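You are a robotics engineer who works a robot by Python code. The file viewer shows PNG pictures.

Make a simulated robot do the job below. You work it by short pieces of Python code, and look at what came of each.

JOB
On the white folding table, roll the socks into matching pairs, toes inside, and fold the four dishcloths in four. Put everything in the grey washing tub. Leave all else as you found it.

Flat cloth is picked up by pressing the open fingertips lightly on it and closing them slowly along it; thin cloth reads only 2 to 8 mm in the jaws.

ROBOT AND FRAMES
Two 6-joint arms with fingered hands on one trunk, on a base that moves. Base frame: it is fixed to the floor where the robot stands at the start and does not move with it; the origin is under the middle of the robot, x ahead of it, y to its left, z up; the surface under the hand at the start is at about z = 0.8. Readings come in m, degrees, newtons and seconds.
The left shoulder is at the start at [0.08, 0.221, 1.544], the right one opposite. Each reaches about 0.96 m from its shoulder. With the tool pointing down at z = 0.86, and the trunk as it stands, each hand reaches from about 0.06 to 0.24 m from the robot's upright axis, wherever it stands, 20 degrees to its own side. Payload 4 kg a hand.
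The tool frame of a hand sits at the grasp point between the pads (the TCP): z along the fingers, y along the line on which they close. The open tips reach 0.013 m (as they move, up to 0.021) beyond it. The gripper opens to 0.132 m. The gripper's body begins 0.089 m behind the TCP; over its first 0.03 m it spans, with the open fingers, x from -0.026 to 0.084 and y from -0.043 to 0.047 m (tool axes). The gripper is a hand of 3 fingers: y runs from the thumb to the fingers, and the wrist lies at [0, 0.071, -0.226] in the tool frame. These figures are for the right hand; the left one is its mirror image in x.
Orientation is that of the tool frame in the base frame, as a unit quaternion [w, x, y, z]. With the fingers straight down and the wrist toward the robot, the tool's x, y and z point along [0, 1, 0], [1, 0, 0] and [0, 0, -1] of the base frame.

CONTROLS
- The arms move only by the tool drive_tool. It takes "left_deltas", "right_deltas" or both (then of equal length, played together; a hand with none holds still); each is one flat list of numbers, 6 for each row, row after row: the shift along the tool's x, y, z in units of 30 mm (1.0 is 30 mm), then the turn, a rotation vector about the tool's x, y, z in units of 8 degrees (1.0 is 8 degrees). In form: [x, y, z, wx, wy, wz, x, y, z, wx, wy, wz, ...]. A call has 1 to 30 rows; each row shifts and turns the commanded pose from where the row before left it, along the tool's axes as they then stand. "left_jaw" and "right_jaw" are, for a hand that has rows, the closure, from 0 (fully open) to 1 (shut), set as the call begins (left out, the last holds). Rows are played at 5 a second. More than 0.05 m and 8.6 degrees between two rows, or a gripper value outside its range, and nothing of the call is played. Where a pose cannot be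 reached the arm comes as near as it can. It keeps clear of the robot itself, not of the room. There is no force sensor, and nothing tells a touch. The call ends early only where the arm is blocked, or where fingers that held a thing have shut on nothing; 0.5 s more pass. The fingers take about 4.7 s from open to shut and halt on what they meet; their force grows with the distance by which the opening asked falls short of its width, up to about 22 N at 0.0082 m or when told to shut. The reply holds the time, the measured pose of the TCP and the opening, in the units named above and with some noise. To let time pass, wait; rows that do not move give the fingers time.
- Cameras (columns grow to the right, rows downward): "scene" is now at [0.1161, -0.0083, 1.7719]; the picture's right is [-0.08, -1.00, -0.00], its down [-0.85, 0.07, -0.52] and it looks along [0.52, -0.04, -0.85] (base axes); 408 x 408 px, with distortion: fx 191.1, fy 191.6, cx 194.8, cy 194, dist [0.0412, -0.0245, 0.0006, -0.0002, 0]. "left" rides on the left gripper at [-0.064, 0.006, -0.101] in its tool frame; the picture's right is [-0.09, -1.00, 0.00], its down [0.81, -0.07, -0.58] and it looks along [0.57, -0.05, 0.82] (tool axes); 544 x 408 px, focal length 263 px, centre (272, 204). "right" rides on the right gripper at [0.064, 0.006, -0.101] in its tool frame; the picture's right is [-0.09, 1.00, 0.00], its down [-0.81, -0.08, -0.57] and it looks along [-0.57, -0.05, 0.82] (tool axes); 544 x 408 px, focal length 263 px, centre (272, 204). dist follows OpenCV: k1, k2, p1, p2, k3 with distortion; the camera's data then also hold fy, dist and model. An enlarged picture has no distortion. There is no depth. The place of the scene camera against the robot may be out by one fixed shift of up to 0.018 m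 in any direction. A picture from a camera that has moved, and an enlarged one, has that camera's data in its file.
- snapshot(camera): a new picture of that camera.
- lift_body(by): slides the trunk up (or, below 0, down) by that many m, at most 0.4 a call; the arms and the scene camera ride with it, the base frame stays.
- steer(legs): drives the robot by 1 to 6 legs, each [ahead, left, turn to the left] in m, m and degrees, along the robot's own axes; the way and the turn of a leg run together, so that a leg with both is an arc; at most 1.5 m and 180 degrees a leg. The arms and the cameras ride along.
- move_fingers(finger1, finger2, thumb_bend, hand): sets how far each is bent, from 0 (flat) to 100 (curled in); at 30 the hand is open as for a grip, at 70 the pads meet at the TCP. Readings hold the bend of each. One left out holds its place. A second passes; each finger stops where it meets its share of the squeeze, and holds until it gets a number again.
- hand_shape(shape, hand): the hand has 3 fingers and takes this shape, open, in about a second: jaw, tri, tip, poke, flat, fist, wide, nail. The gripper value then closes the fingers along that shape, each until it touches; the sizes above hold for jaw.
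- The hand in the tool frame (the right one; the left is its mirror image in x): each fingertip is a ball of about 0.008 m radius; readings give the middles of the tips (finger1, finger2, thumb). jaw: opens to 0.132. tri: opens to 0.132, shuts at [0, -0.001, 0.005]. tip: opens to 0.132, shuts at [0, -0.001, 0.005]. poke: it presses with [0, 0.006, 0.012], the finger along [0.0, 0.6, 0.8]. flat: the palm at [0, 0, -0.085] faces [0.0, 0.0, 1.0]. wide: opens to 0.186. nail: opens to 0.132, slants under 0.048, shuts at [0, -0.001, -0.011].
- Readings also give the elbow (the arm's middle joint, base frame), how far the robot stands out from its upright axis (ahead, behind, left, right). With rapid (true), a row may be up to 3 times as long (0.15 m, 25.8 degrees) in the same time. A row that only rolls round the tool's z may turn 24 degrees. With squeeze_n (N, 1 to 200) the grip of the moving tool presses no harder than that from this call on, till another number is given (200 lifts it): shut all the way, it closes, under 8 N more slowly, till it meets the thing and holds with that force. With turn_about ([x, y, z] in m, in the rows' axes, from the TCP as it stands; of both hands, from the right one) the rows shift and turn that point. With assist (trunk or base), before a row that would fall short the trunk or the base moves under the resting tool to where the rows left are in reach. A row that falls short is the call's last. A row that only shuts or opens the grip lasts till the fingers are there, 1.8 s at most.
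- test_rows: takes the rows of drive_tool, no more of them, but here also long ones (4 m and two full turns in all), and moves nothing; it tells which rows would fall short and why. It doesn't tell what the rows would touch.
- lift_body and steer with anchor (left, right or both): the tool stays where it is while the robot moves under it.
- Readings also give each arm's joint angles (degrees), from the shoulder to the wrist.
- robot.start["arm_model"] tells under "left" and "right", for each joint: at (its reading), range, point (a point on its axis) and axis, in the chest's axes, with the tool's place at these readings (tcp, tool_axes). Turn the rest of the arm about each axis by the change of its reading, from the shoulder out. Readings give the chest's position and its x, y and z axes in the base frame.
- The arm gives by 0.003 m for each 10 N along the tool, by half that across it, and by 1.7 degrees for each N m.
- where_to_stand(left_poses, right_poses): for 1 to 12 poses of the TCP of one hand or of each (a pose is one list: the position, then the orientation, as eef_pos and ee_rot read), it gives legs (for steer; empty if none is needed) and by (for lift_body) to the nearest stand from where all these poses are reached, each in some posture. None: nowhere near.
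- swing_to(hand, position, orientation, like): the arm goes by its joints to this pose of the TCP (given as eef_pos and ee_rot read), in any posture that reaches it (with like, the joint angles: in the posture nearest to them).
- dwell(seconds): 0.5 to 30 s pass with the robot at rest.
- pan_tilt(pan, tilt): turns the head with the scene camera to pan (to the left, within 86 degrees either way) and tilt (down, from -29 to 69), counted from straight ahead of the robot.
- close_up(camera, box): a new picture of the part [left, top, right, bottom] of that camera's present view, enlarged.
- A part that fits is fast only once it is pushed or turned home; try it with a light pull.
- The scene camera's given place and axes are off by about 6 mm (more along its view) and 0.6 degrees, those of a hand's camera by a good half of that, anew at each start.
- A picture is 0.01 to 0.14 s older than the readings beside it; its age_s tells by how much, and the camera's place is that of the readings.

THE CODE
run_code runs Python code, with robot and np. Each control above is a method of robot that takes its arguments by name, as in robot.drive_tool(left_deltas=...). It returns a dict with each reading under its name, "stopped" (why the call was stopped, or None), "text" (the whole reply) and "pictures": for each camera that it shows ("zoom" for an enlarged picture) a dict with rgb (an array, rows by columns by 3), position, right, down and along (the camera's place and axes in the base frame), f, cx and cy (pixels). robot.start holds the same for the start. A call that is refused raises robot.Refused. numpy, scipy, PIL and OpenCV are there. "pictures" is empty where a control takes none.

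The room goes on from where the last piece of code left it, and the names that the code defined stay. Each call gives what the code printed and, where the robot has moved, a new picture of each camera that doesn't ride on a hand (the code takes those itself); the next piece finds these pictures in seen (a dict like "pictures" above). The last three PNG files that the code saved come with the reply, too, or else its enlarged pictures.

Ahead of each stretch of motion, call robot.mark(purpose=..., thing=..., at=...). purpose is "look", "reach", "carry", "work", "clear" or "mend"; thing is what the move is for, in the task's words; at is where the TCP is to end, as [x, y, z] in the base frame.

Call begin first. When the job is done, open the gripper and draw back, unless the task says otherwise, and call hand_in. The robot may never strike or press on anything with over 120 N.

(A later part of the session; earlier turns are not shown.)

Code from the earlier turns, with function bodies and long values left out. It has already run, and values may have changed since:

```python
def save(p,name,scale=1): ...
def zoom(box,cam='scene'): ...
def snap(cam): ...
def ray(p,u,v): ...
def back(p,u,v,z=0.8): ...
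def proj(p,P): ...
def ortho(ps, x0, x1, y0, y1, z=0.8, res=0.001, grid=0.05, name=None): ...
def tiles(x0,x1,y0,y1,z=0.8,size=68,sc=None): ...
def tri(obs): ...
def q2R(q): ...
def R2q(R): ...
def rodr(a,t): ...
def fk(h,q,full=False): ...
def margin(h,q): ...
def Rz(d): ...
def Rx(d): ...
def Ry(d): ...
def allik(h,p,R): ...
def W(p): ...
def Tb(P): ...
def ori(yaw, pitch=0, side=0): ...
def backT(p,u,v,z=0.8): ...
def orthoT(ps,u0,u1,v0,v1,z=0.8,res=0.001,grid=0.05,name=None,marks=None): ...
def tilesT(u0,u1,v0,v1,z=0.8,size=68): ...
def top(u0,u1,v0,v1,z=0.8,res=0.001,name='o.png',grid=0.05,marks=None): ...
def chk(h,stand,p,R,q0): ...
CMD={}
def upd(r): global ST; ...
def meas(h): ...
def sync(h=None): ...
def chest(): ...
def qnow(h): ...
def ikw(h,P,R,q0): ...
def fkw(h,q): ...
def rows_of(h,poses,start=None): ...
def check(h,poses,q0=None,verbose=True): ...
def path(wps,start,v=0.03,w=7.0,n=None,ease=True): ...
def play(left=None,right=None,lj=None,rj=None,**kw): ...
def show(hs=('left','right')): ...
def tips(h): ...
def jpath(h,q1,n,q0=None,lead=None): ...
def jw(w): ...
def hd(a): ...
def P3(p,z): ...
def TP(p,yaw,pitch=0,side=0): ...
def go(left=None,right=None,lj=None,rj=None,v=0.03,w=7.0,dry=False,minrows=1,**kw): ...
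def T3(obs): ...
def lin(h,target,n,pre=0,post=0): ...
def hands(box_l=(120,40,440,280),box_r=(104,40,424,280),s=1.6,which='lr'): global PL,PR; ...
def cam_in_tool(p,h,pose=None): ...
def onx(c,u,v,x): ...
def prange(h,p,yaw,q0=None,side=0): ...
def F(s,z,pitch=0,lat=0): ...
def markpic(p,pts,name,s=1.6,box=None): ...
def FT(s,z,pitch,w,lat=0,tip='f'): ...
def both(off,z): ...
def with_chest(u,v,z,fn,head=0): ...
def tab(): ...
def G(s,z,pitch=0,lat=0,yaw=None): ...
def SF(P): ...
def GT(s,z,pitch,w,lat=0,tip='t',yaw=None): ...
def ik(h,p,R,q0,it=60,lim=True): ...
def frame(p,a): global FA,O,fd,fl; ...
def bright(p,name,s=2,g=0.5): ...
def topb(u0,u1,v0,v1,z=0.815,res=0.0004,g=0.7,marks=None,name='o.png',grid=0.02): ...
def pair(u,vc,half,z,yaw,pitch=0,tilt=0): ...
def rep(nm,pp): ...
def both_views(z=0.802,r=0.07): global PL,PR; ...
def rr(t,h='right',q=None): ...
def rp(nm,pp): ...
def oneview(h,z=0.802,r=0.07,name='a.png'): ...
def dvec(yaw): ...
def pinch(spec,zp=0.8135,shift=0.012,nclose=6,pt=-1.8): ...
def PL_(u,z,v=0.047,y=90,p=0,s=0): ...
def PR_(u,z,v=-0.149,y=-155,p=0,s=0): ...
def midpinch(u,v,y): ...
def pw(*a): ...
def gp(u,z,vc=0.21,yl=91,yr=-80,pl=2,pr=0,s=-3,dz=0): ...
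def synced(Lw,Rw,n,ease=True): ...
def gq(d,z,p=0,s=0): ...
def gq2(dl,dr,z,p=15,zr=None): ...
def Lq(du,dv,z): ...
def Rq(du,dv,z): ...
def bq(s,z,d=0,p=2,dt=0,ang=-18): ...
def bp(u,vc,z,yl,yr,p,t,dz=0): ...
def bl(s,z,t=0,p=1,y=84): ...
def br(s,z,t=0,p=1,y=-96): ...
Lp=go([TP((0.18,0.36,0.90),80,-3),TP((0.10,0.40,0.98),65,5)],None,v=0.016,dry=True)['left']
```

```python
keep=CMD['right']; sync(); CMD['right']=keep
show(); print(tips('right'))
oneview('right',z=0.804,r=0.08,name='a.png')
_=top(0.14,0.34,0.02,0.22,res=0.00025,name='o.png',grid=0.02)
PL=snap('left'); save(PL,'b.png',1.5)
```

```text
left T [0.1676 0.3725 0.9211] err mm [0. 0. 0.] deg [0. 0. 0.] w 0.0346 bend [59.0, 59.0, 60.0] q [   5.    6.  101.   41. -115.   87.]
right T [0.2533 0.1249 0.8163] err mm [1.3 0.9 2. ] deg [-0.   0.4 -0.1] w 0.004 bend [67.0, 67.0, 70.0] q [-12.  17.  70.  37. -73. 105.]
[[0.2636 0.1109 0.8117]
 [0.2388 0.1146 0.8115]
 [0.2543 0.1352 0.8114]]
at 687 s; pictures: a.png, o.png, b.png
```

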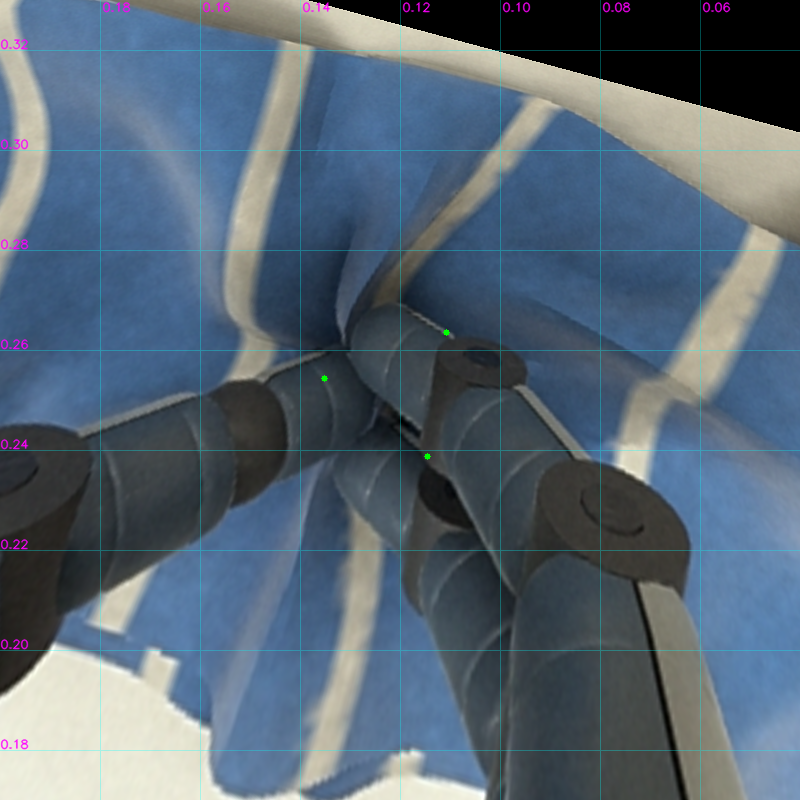

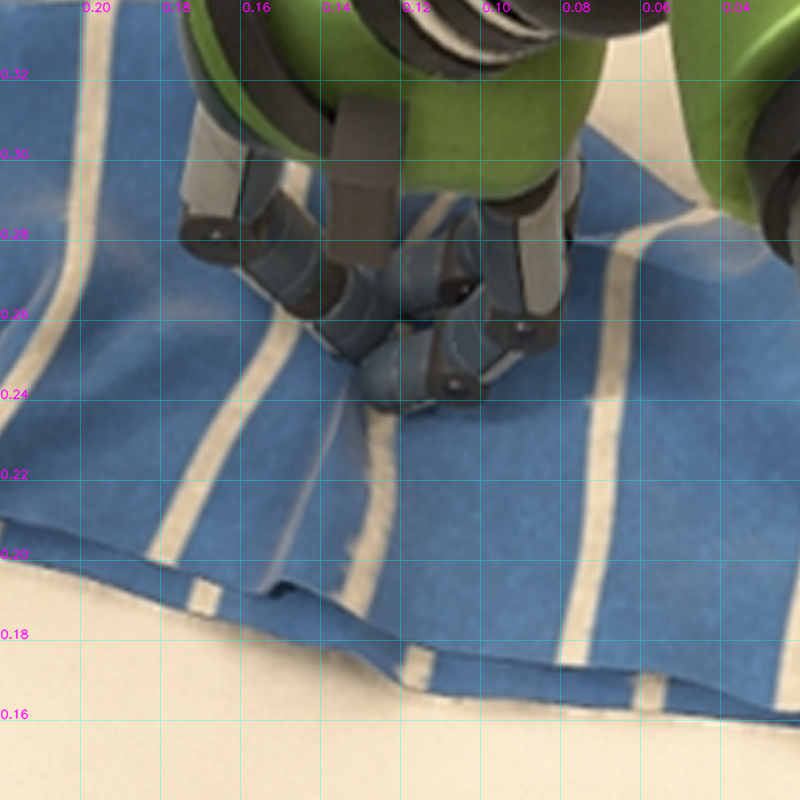

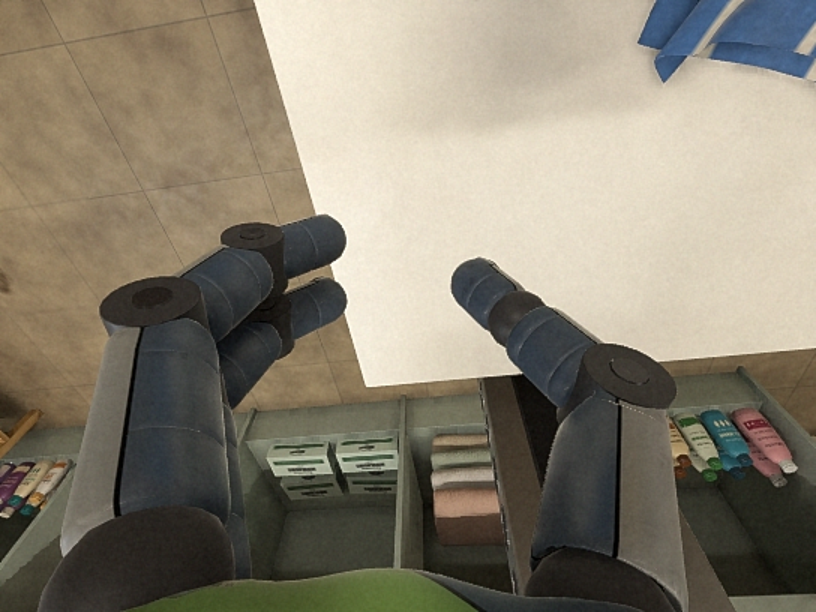

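```python
robot.mark(purpose='mend',thing='blue dishcloth',at=W((0.250,0.112,0.814)).tolist())
play(None,[TP((0.252,0.124,0.8185),-100,-1.2),TP((0.252,0.123,0.8205),-100,-1.2)])
play(None,lin('right',TP((0.2495,0.112,0.8205),-100,0),5),rj=jw(0.036))
play(None,[TP((0.2495,0.112,0.816),-100,0.5),TP((0.2495,0.112,0.8138),-100,0.5),TP((0.2495,0.112,0.8138),-100,0.5)])
show(('right',)); print(tips('right'))
oneview('right',z=0.804,r=0.08,name='a.png')
hands(None,None,1.6,'r')
```

```text
right T [0.2506 0.1117 0.8161] err mm [ 1.1 -0.3  2.3] deg [-0.4 -0.  -0.1] w 0.036 bend [59.0, 59.0, 59.0] q [-10.  16.  71.  39. -74. 103.]
[[0.2575 0.0838 0.8108]
 [0.2341 0.0885 0.8113]
 [0.2554 0.1385 0.812 ]]
at 690 s; pictures: scene, a.png, b.png
```

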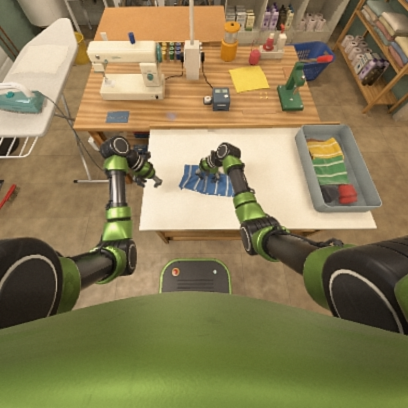

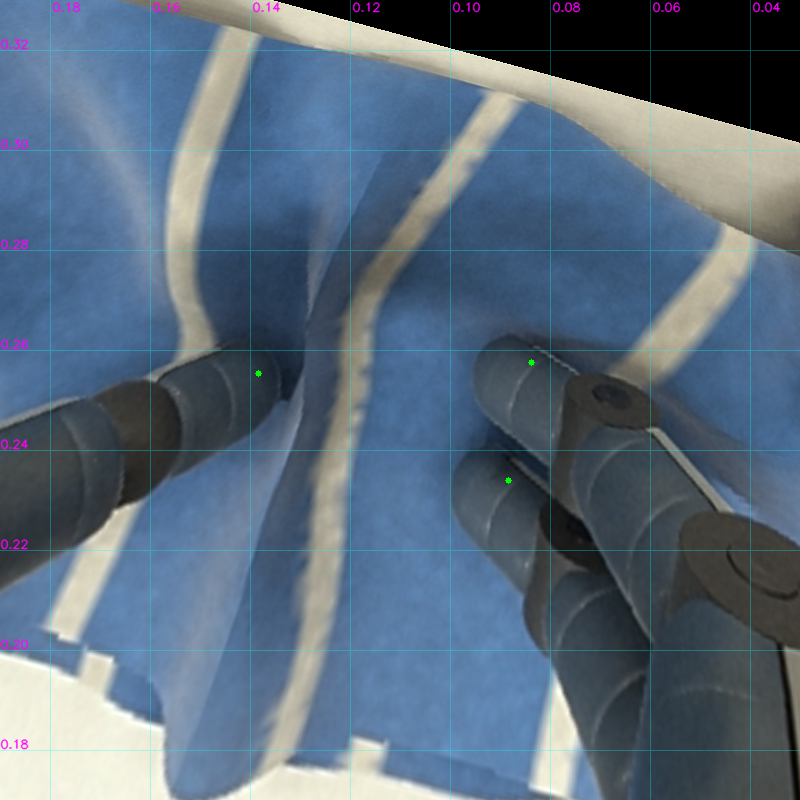

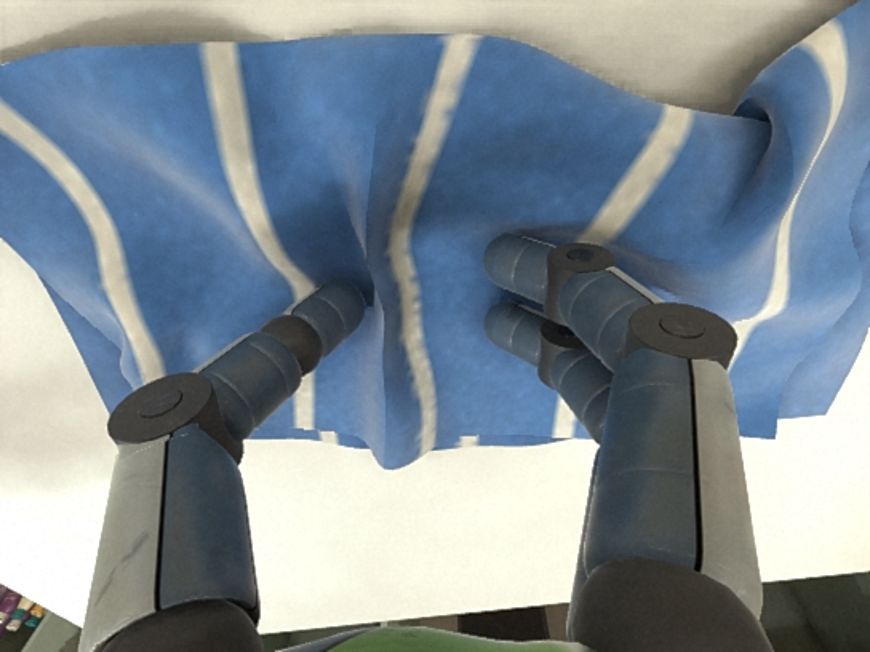

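```python
play(None,[CMD['right']]*12,rj=1)
show(('right',)); print(tips('right'))
hands(None,None,1.6,'r')
_=top(0.08,0.42,-0.10,0.36,res=0.0006,name='o.png')
```

```text
right T [0.2504 0.1117 0.8164] err mm [ 0.9 -0.3  2.6] deg [-0.4  0.1 -0.1] w 0.0 bend [71.0, 71.0, 71.0] q [-10.  16.  71.  39. -74. 103.]
[[0.2614 0.1039 0.8113]
 [0.2378 0.1067 0.8117]
 [0.2518 0.1202 0.8124]]
at 694 s; pictures: scene, b.png, o.png
```

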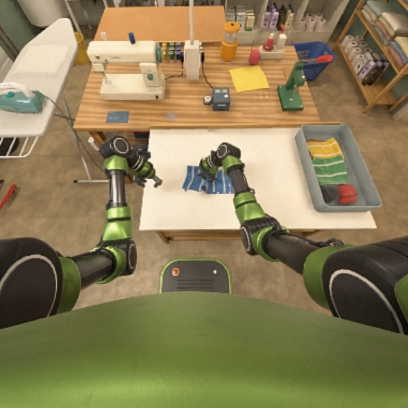

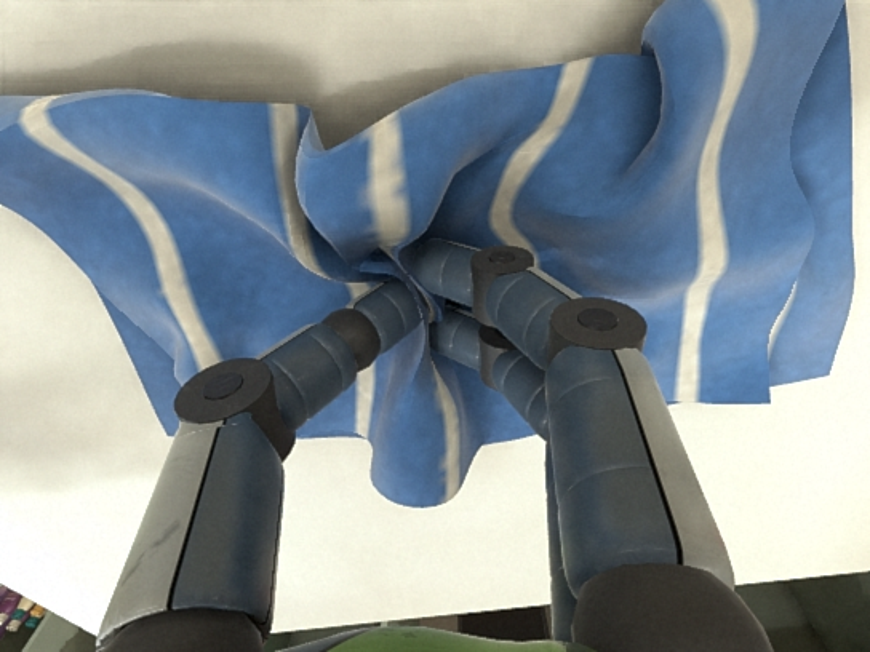

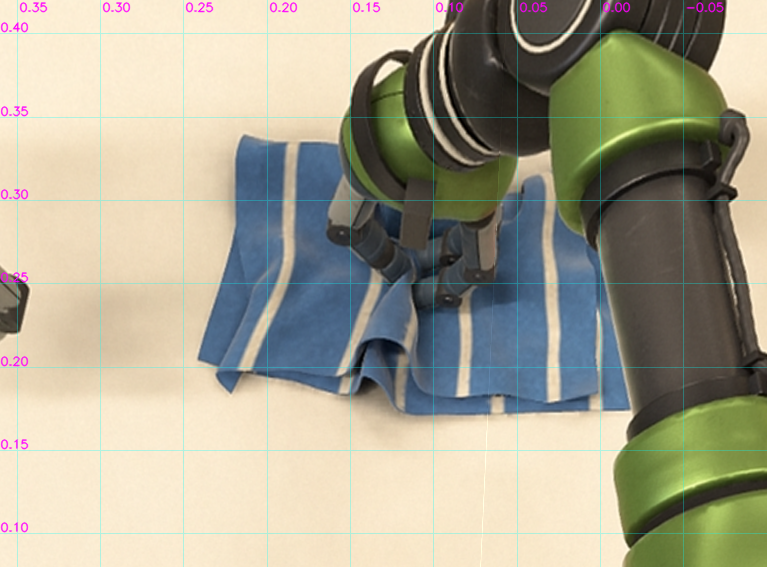

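```python
robot.mark(purpose='work',thing='fold the blue dishcloth',at=W((0.25,0.112,0.96)).tolist())
play(None,[TP((0.2495,0.112,z),-100,0.5) for z in (0.818,0.824,0.832,0.842,0.852,0.860)])
show(('right',))
hands(None,None,1.6,'lr')
save(zoom((170,140,250,220),'scene'),'o.png',1.8)
```

```text
right T [0.2498 0.1118 0.8613] err mm [ 0.3 -0.2  1.3] deg [-0.4  0.1 -0.1] w 0.0 bend [71.0, 71.0, 71.0] q [-10.  15.  80.  38. -81. 108.]
at 696 s; pictures: scene, a.png, b.png, o.png
```

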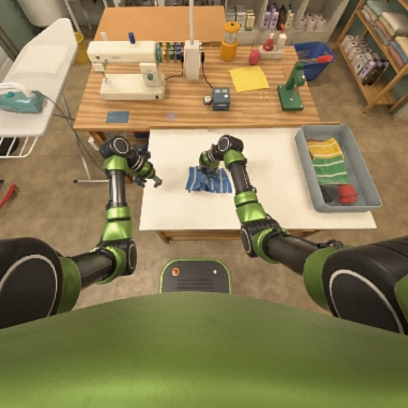

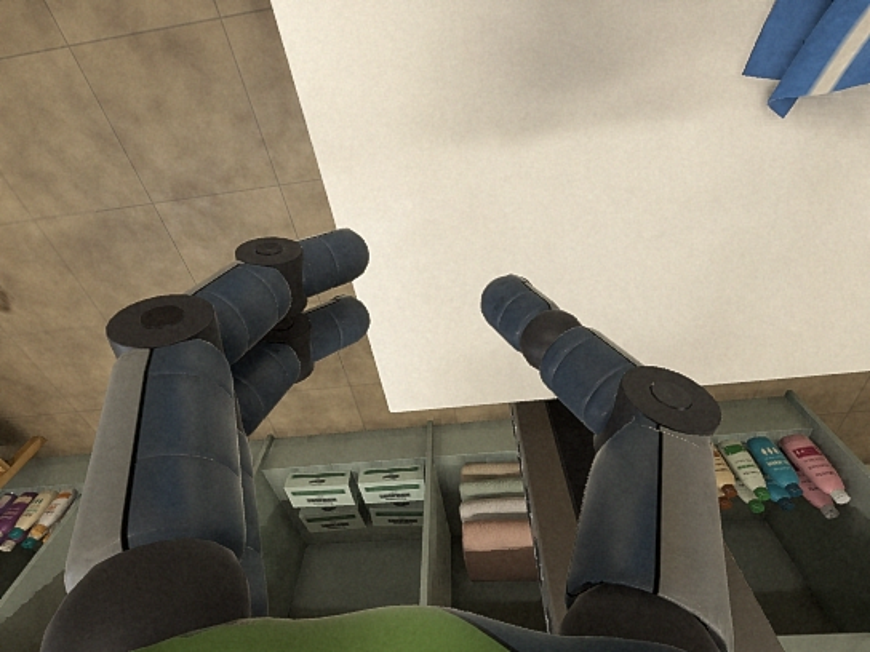

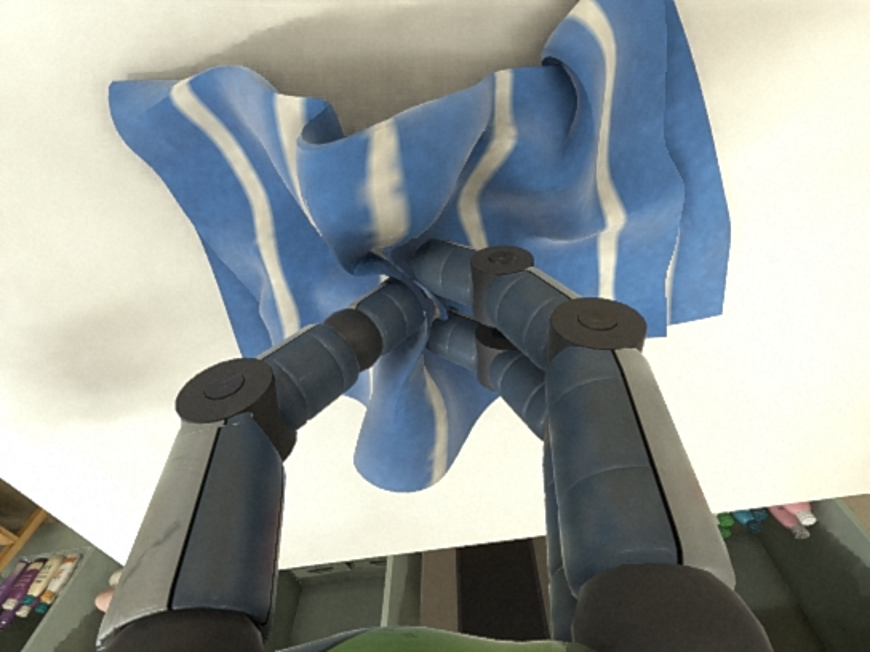

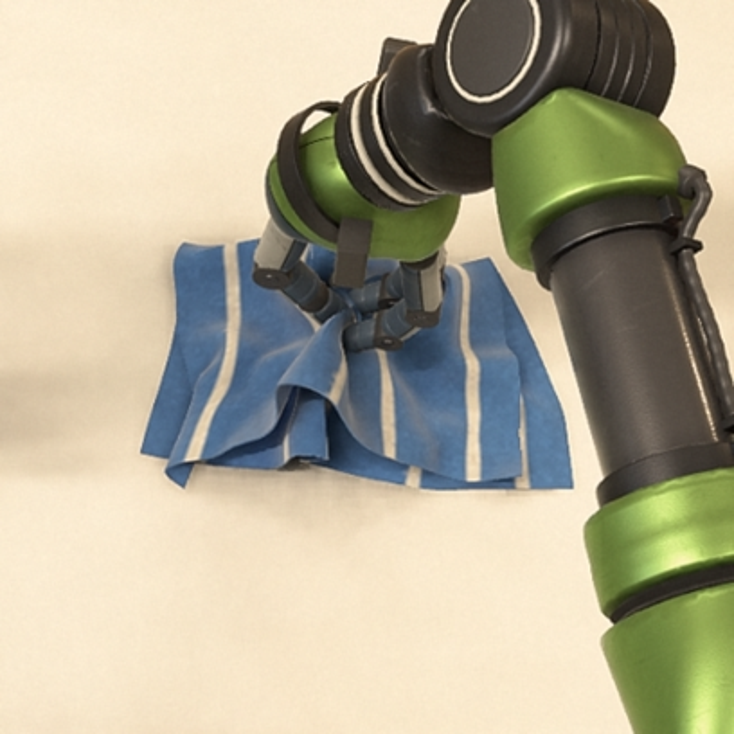

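```python
_=top(0.12,0.36,-0.04,0.28,res=0.0004,name='o.png',grid=0.02)
save(zoom((190,165,230,200),'scene'),'a.png',2)
PR=snap('right'); save(zoom((140,20,420,230),'right'),'b.png',1.6)
```

```text
at 696 s; pictures: o.png, a.png, b.png
```

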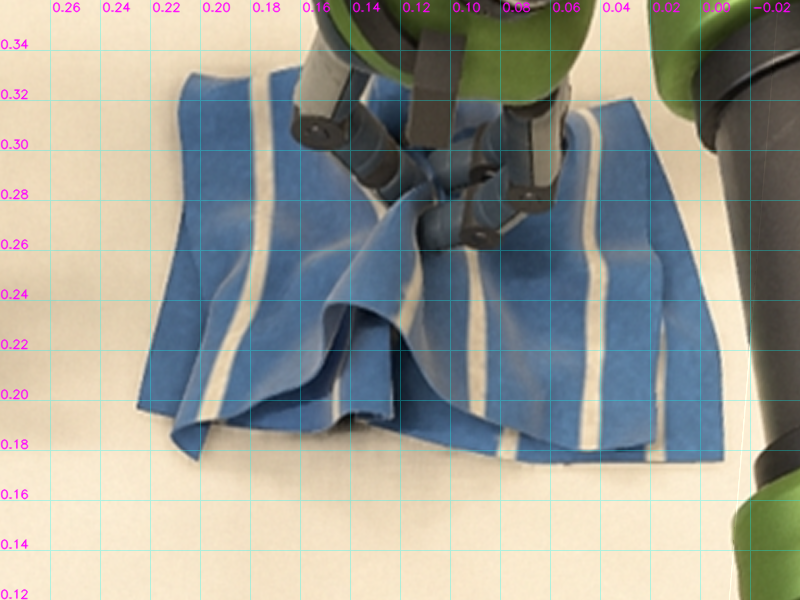

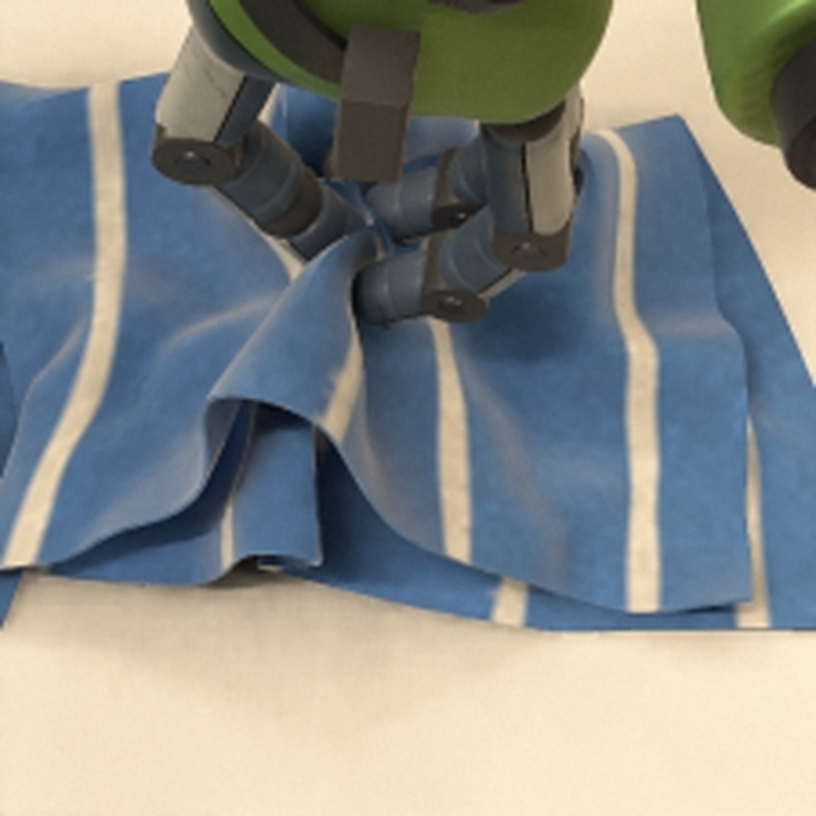

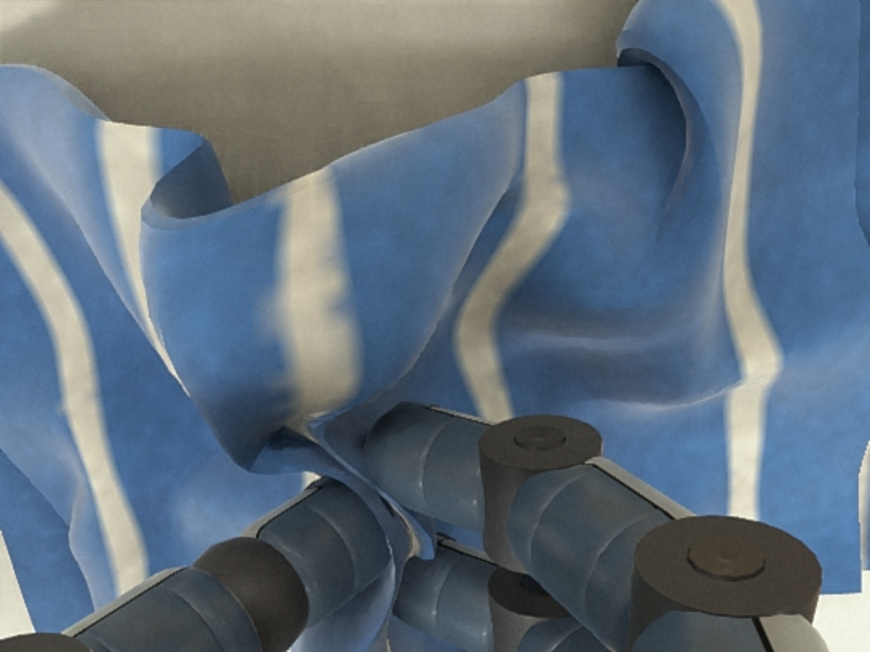

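```python
robot.mark(purpose='mend',thing='blue dishcloth',at=W((0.25,0.025,0.85)).tolist())
Lw=[TP((0.20,0.33,0.895),80,-2),TP((0.235,0.285,0.875),82,0)]
Rw=[TP((0.2495,0.112,0.840),-100,0.5),TP((0.2495,0.112,0.822),-100,0.5)]
go(Lw,Rw,lj=jw(0.016),v=0.018)
play(None,[CMD['right']]*4,rj=jw(0.028))
Lw=[TP((0.24,0.27,0.872),82,0),TP((0.248,0.24,0.862),82,0),TP((0.252,0.205,0.848),82,0)]
Rw=[TP((0.2495,0.110,0.866),-98,0.5),TP((0.248,0.07,0.878),-90,0.5),TP((0.247,0.024,0.85),-79,0.5)]
a,b=synced(Lw,Rw,10); play(a,b)
show()
both_views(0.803,0.07)
_=top(0.12,0.36,-0.04,0.28,res=0.0004,name='o.png',grid=0.02)
```

```text
left T [0.2518 0.2036 0.8488] err mm [-0.2 -1.4  0.8] deg [-0.4 -0.1  0.5] w 0.0158 bend [65.0, 65.0, 65.0] q [-14.  20.  70.  40. -86.  94.]
right T [0.2483 0.0237 0.8525] err mm [ 1.3 -0.3  2.5] deg [0.1 0.4 0.1] w 0.0277 bend [62.0, 62.0, 62.0] q [  0.  18.  74.  40. -99.  82.]
at 702 s; pictures: scene, a.png, o.png
```

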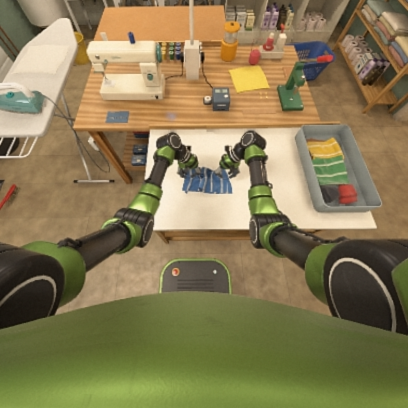

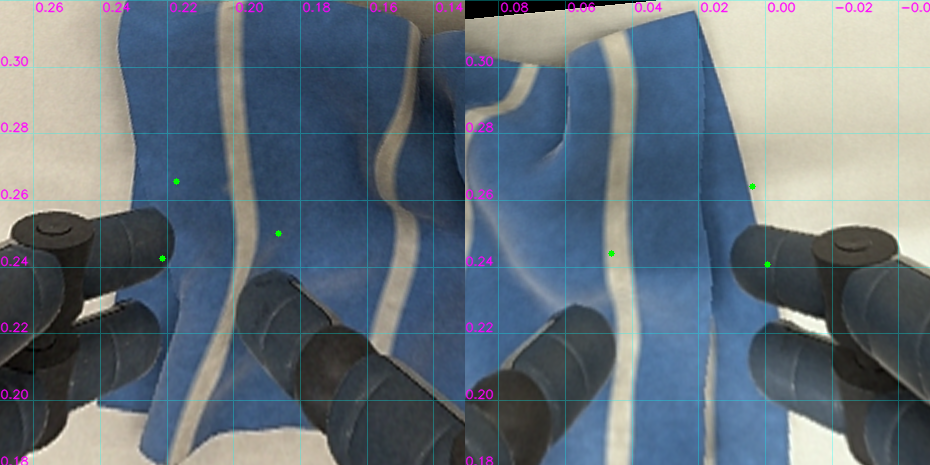

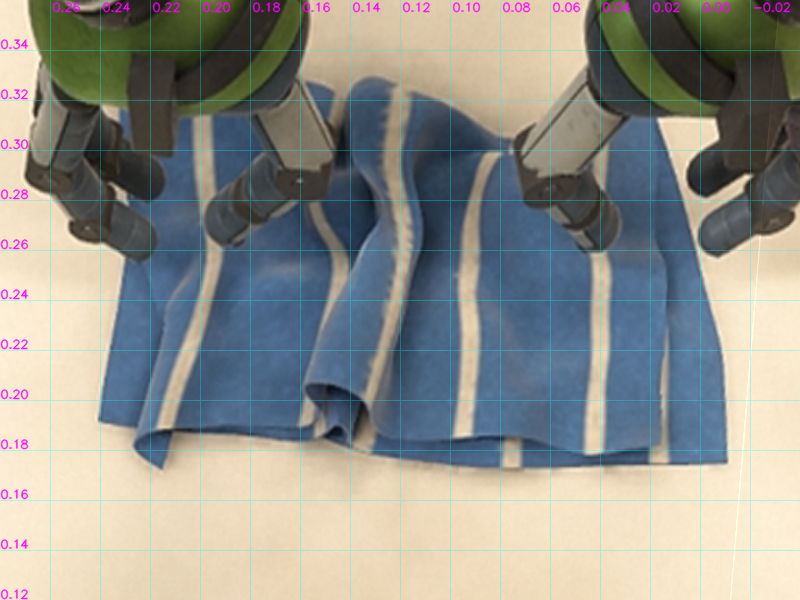

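```python
robot.mark(purpose='mend',thing='blue dishcloth',at=W((0.238,-0.012,0.814)).tolist())
Lw=[TP((0.249,0.211,z),85,1.5) for z in (0.834,0.823,0.817,0.8138,0.8138)]
Rw=[TP((0.242,0.027,z),-79,1.5) for z in (0.834,0.823,0.817,0.8138,0.8138)]
play(Lw,Rw); show()
play(lin('left',TP((0.253,0.243,0.8138),84,1.5),8,post=1),lin('right',TP((0.240,-0.006,0.8138),-88,1.5),8,post=1))
show()
_=top(0.08,0.42,-0.10,0.36,res=0.0006,name='o.png')
hands(None,None,1.6,'lr')
```

```text
left T [0.249  0.2097 0.8162] err mm [-0.  -1.3  2.4] deg [ 0.1 -0.3  0.3] w 0.016 bend [66.0, 65.0, 65.0] q [-13.  20.  65.  42. -81.  92.]
right T [0.2431 0.0266 0.8159] err mm [ 1.1 -0.4  2.1] deg [-0.4  0.   0.1] w 0.0278 bend [62.0, 62.0, 62.0] q [  0.  18.  68.  40. -94.  78.]
left T [0.2533 0.241  0.816 ] err mm [ 0.3 -2.   2.2] deg [ 0.1 -0.3 -0.2] w 0.0162 bend [66.0, 65.0, 65.0] q [ -9.  20.  65.  42. -84.  89.]
right T [ 0.2408 -0.0067  0.8161] err mm [ 0.8 -0.7  2.3] deg [-0.1  0.  -0.2] w 0.0278 bend [62.0, 62.0, 62.0] q [  4.  16.  71.  41. -92.  82.]
at 706 s; pictures: scene, o.png, a.png, b.png
```

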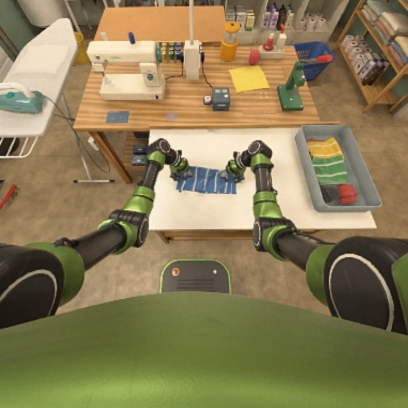

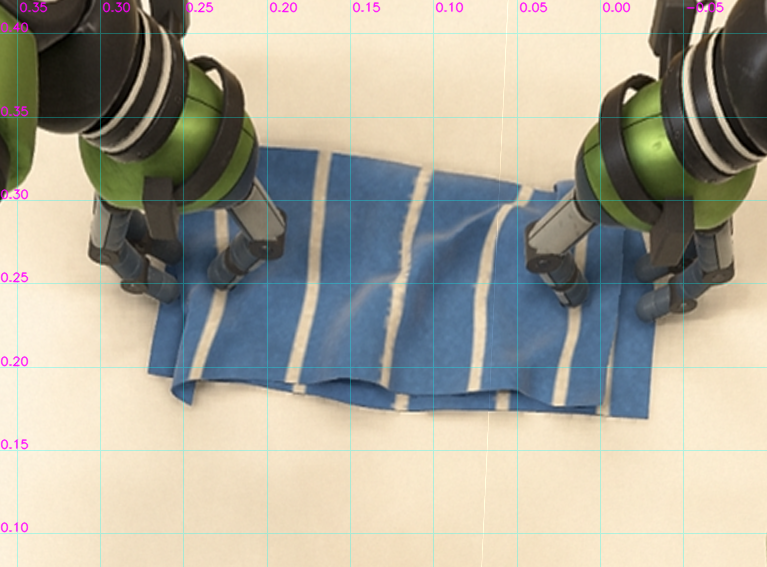

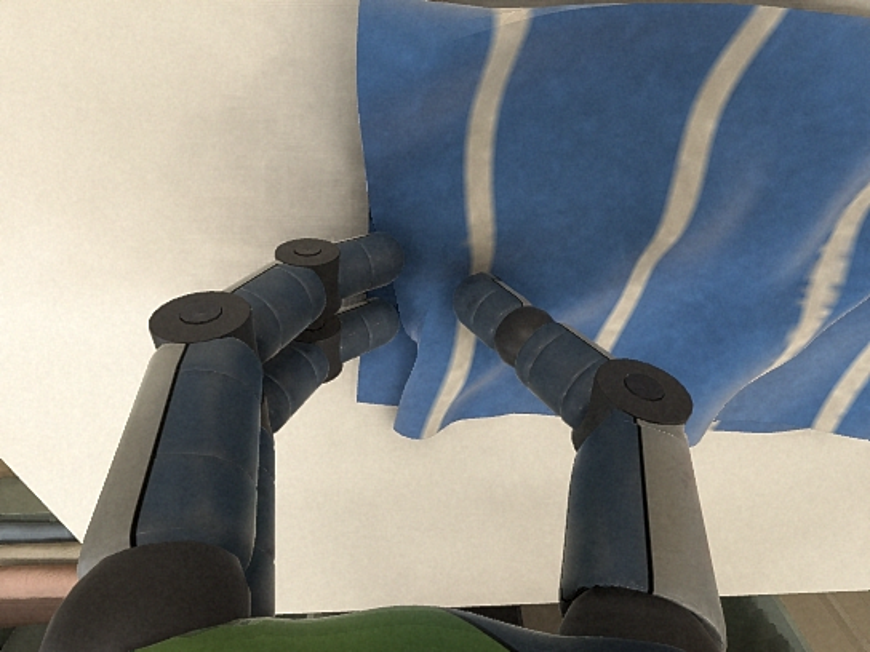

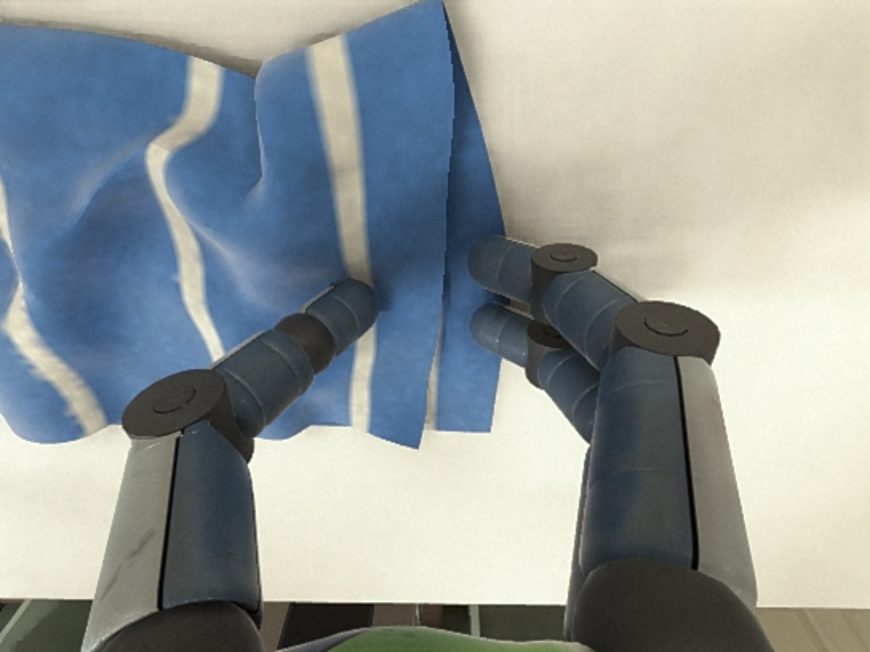

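```python
robot.mark(purpose='mend',thing='blue dishcloth',at=W((0.238,-0.026,0.815)).tolist())
play(None,[TP((0.240,-0.008,0.8145),-89,-2)]+[TP((0.240-0.0005*i,-0.008-0.004*i,0.8148),-90-0.5*i,-3) for i in range(1,6)]+[TP((0.2375,-0.028,0.8148),-92.5,-3)])
show()
_=top(0.08,0.42,-0.10,0.36,res=0.0006,name='o.png')
hands(None,None,1.6,'r')
```

```text
left T [0.253  0.241  0.8162] err mm [ 0.  -2.   2.4] deg [-0.1 -0.4 -0.2] w 0.0166 bend [65.0, 65.0, 65.0] q [ -9.  20.  65.  42. -84.  89.]
right T [ 0.2385 -0.0285  0.8173] err mm [ 1.  -0.5  2.5] deg [-0.1 -0.  -0.5] w 0.0279 bend [62.0, 62.0, 62.0] q [  5.  14.  74.  37. -90.  86.]
at 708 s; pictures: scene, o.png, b.png
```

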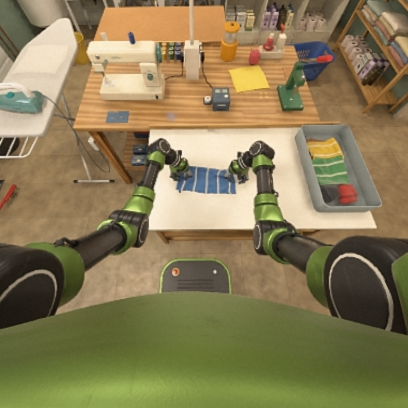

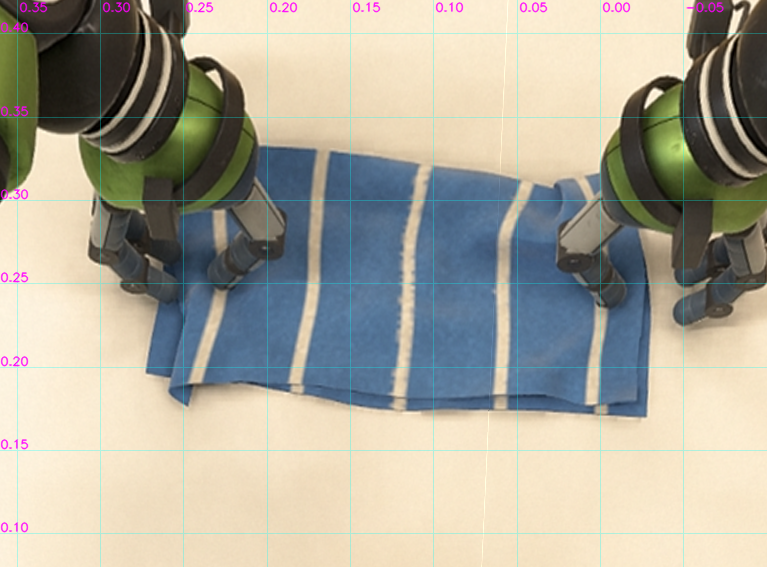

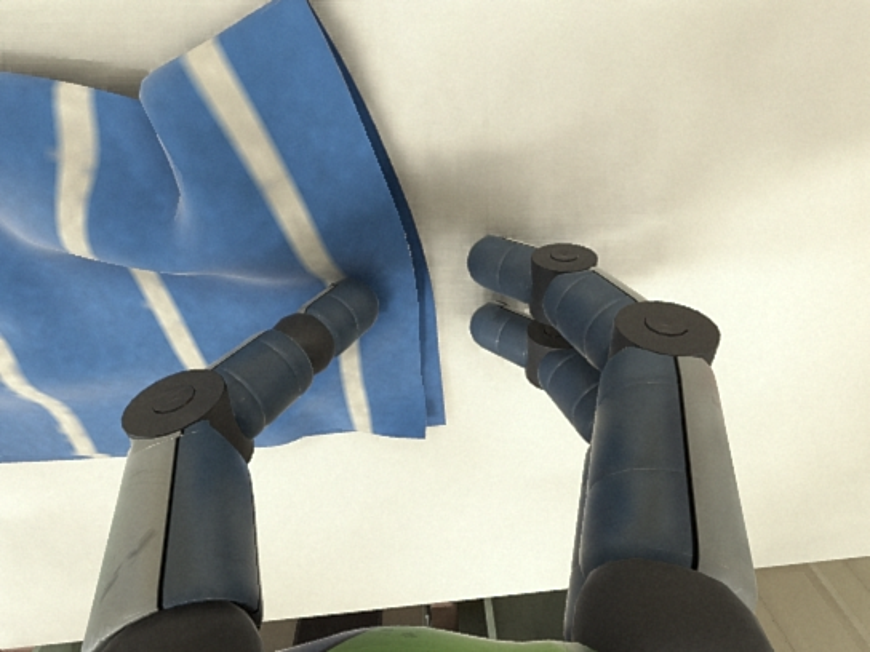

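```python
for cand in ([TP((0.253,0.243,0.84),84,2),TP((0.24,0.30,0.90),75,12),TP((0.20,0.38,0.98),55,28)],):
    ps=go(cand,None,dry=True)
Lw=cand
Rw=[TP((0.238,-0.028,0.838),-92.5,-3),TP((0.245,0.045,0.862),-94,-1),TP((0.250,0.114,0.834),-95,-0.5)]
robot.mark(purpose='reach',thing='blue dishcloth',at=W((0.25,0.115,0.814)).tolist())
a,b=synced(Lw,Rw,12)
play(a[:2],b[:2]); play(a[2:],b[2:],rj=jw(0.058))
show(); print(tips('right'))
oneview('right',z=0.804,r=0.08,name='a.png')
_=top(0.08,0.42,-0.10,0.36,res=0.0006,name='o.png')
```

```text
left rows 9 min margin 0 max joint step 7 bad [(5, np.float64(0.0284)), (6, np.float64(0.0779)), (7, np.float64(0.1275)), (8, np.float64(0.1521))] end q [  14.   28.   71.   67. -115.   78.]
Traceback (most recent call last):
  File "code244", line 6, in <module>
    a,b=synced(Lw,Rw,12)
        ~~~~~~^^^^^^^^^^
  File "code180", line 14, in synced
    assert check('left',out[0],verbose=False) and check('right',out[1],verbose=False)
           ^^^^^^^^^^^^^^^^^^^^^^^^^^^^^^^^^^^^^^^^^^^^^^^^^^^^^^^^^^^^^^^^^^^^^^^^^^
AssertionError
at 708 s; pictures: none, as the robot has not moved
```

```python
for cand in ([TP((0.253,0.243,0.84),84,2),TP((0.245,0.29,0.90),80,2),TP((0.22,0.33,0.98),75,2)],
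             [TP((0.253,0.243,0.84),84,2),TP((0.245,0.29,0.90),90,5),TP((0.22,0.34,0.97),100,10)],
             [TP((0.253,0.243,0.84),84,2),TP((0.245,0.30,0.89),90,2),TP((0.22,0.36,0.95),100,2)],
             [TP((0.253,0.243,0.84),84,2),TP((0.245,0.30,0.89),90,2),TP((0.22,0.36,0.97),110,8)]):
    ps=go(cand,None,dry=True)
```

```text
left rows 8 min margin 0 max joint step 5 bad [(7, np.float64(0.016))] end q [   1.   17.   96.   46. -115.   95.]
left rows 8 min margin 14 max joint step 6 bad [] end q [   6.   11.  101.   51. -101.  109.]
left rows 8 min margin 13 max joint step 5 bad [] end q [   5.   11.   99.   43. -102.  107.]
left rows 8 min margin 18 max joint step 6 bad [] end q [  8.   9. 104.  47. -97. 115.]
at 708 s; pictures: none, as the robot has not moved
```

```python
Lw=[TP((0.253,0.243,0.84),84,2),TP((0.245,0.29,0.90),90,4),TP((0.22,0.35,0.98),102,8)]
Rw=[TP((0.238,-0.028,0.838),-92.5,-3),TP((0.245,0.045,0.862),-94,-1),TP((0.250,0.114,0.834),-95,-0.5)]
robot.mark(purpose='reach',thing='blue dishcloth',at=W((0.25,0.115,0.814)).tolist())
a,b=synced(Lw,Rw,12)
play(a,b,rj=jw(0.058))
show(); print(tips('right'))
oneview('right',z=0.804,r=0.08,name='a.png')
_=top(0.08,0.42,-0.10,0.36,res=0.0006,name='o.png')
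```

```text
left T [0.2193 0.3495 0.9802] err mm [-0.7 -0.5  0.2] deg [ 0.4 -0.3  0.2] w 0.0163 bend [65.0, 65.0, 65.0] q [   7.   10.  104.   50. -102.  111.]
right T [0.2508 0.1141 0.8362] err mm [0.8 0.1 2.2] deg [-0.1 -0.  -0.4] w 0.0574 bend [53.0, 53.0, 53.0] q [-11.  17.  73.  38. -80. 102.]
[[0.2598 0.0761 0.8315]
 [0.2353 0.0795 0.8318]
 [0.2537 0.1523 0.8313]]
at 711 s; pictures: scene, a.png, o.png
```

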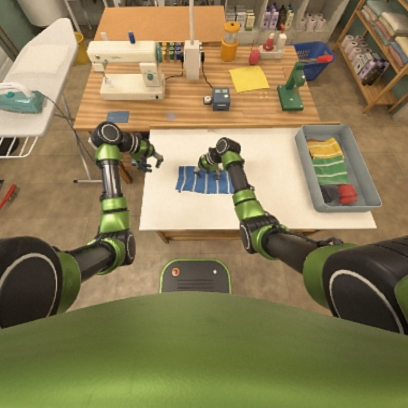

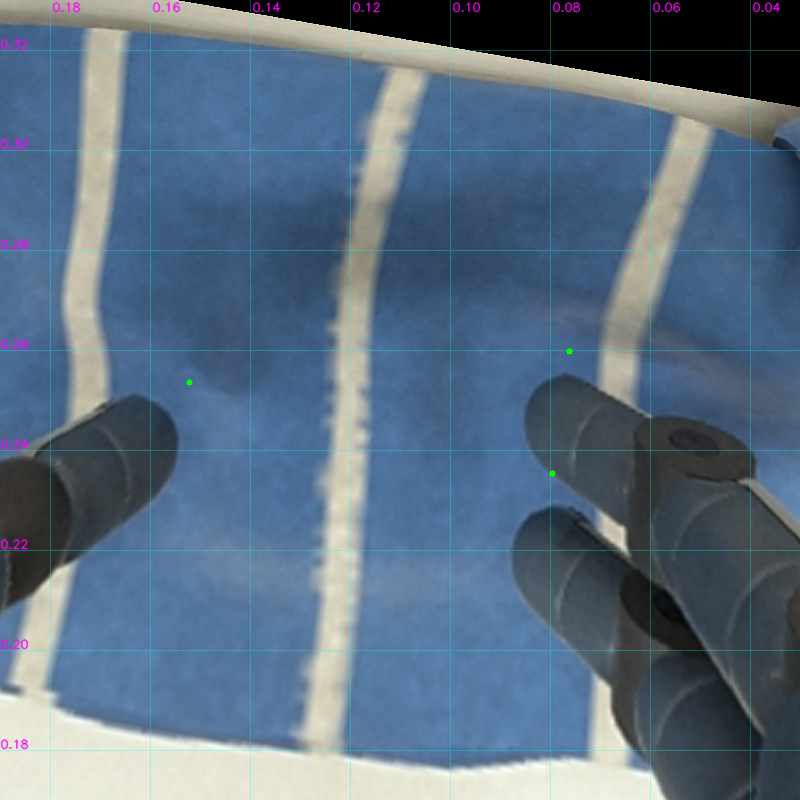

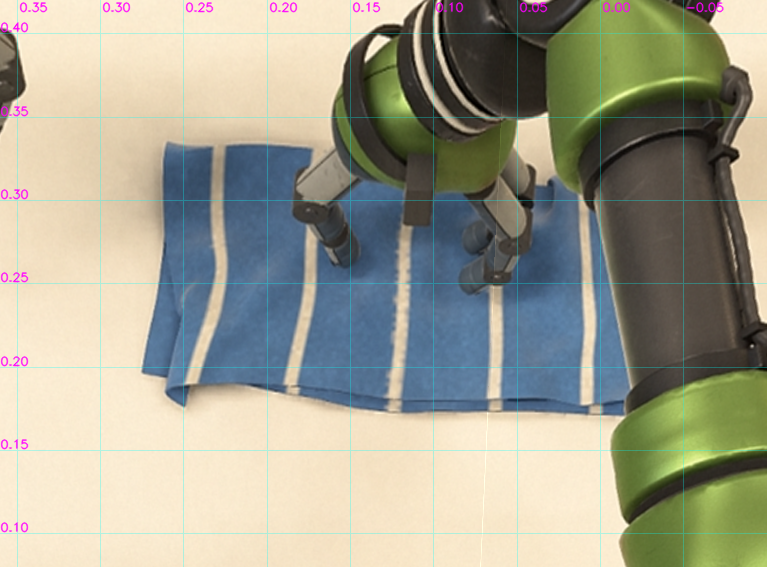

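```python
play(None,[TP((0.249,0.119,z),-95,-0.5) for z in (0.826,0.819,0.8138,0.8138)])
show(('right',)); print(tips('right'))
play(None,[CMD['right']]*14,rj=1)
show(('right',)); print(tips('right'))
hands(None,None,1.6,'r')
_=top(0.08,0.42,-0.10,0.36,res=0.0006,name='o.png')
```

```text
right T [0.2497 0.1195 0.8162] err mm [0.7 0.5 2.4] deg [-0.1 -0.  -0.1] w 0.0575 bend [53.0, 53.0, 52.0] q [-11.  17.  69.  39. -77. 100.]
[[0.2585 0.0815 0.8115]
 [0.234  0.085  0.8118]
 [0.2528 0.1577 0.8113]]
right T [0.25   0.1192 0.8179] err mm [1.  0.2 4.1] deg [-0.2  0.1  0. ] w 0.0 bend [70.0, 70.0, 70.0] q [-11.  17.  70.  39. -77. 100.]
[[0.2613 0.1128 0.8117]
 [0.2375 0.1131 0.8122]
 [0.2511 0.1293 0.8124]]
at 717 s; pictures: scene, b.png, o.png
```

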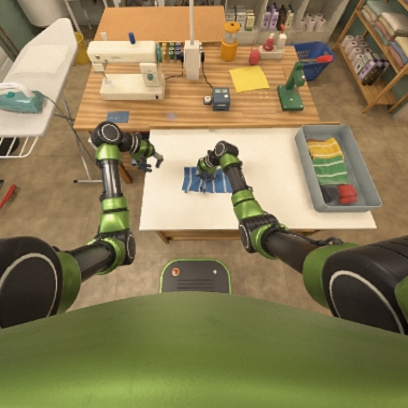

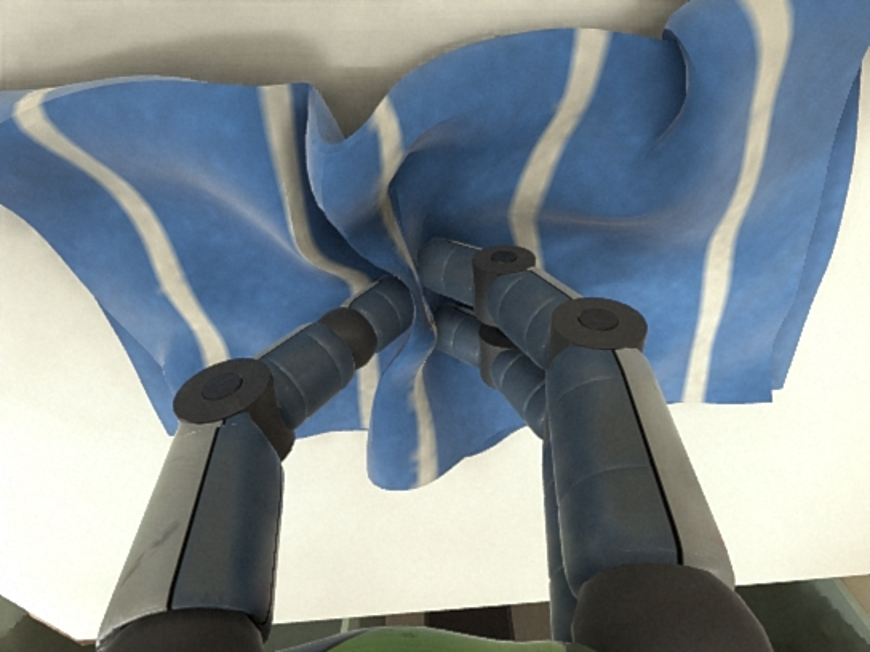

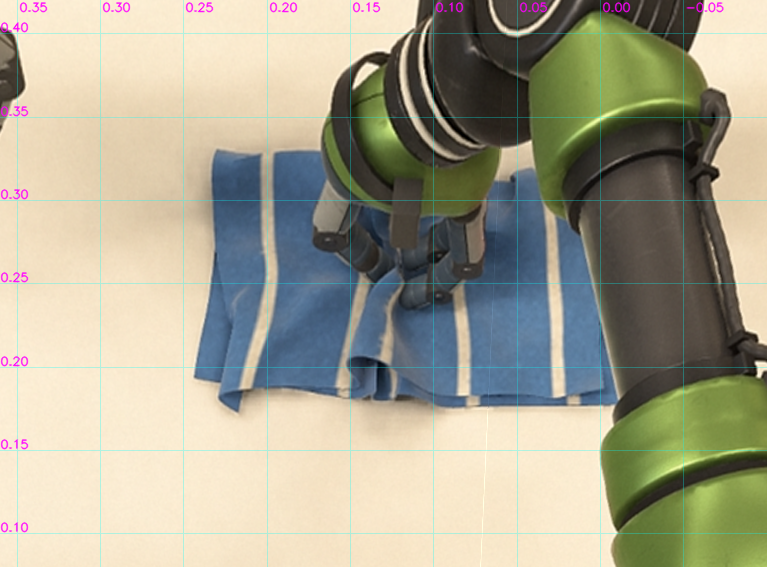

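```python
robot.mark(purpose='work',thing='fold the blue dishcloth',at=W((0.25,0.119,0.96)).tolist())
play(None,[TP((0.249,0.119,z),-95,-0.5) for z in (0.818,0.825,0.835,0.847,0.860,0.872,0.880)])
show(('right',))
hands(None,None,1.6,'r')
save(zoom((180,150,240,205),'scene'),'a.png',2)
_=top(0.12,0.36,-0.04,0.28,res=0.0004,name='o.png',grid=0.02)
```

```text
right T [0.2496 0.1195 0.8819] err mm [0.6 0.5 1.9] deg [-0.1 -0.   0. ] w 0.0 bend [71.0, 70.0, 70.0] q [-11.  16.  82.  38. -86. 108.]
at 719 s; pictures: scene, b.png, a.png, o.png
```

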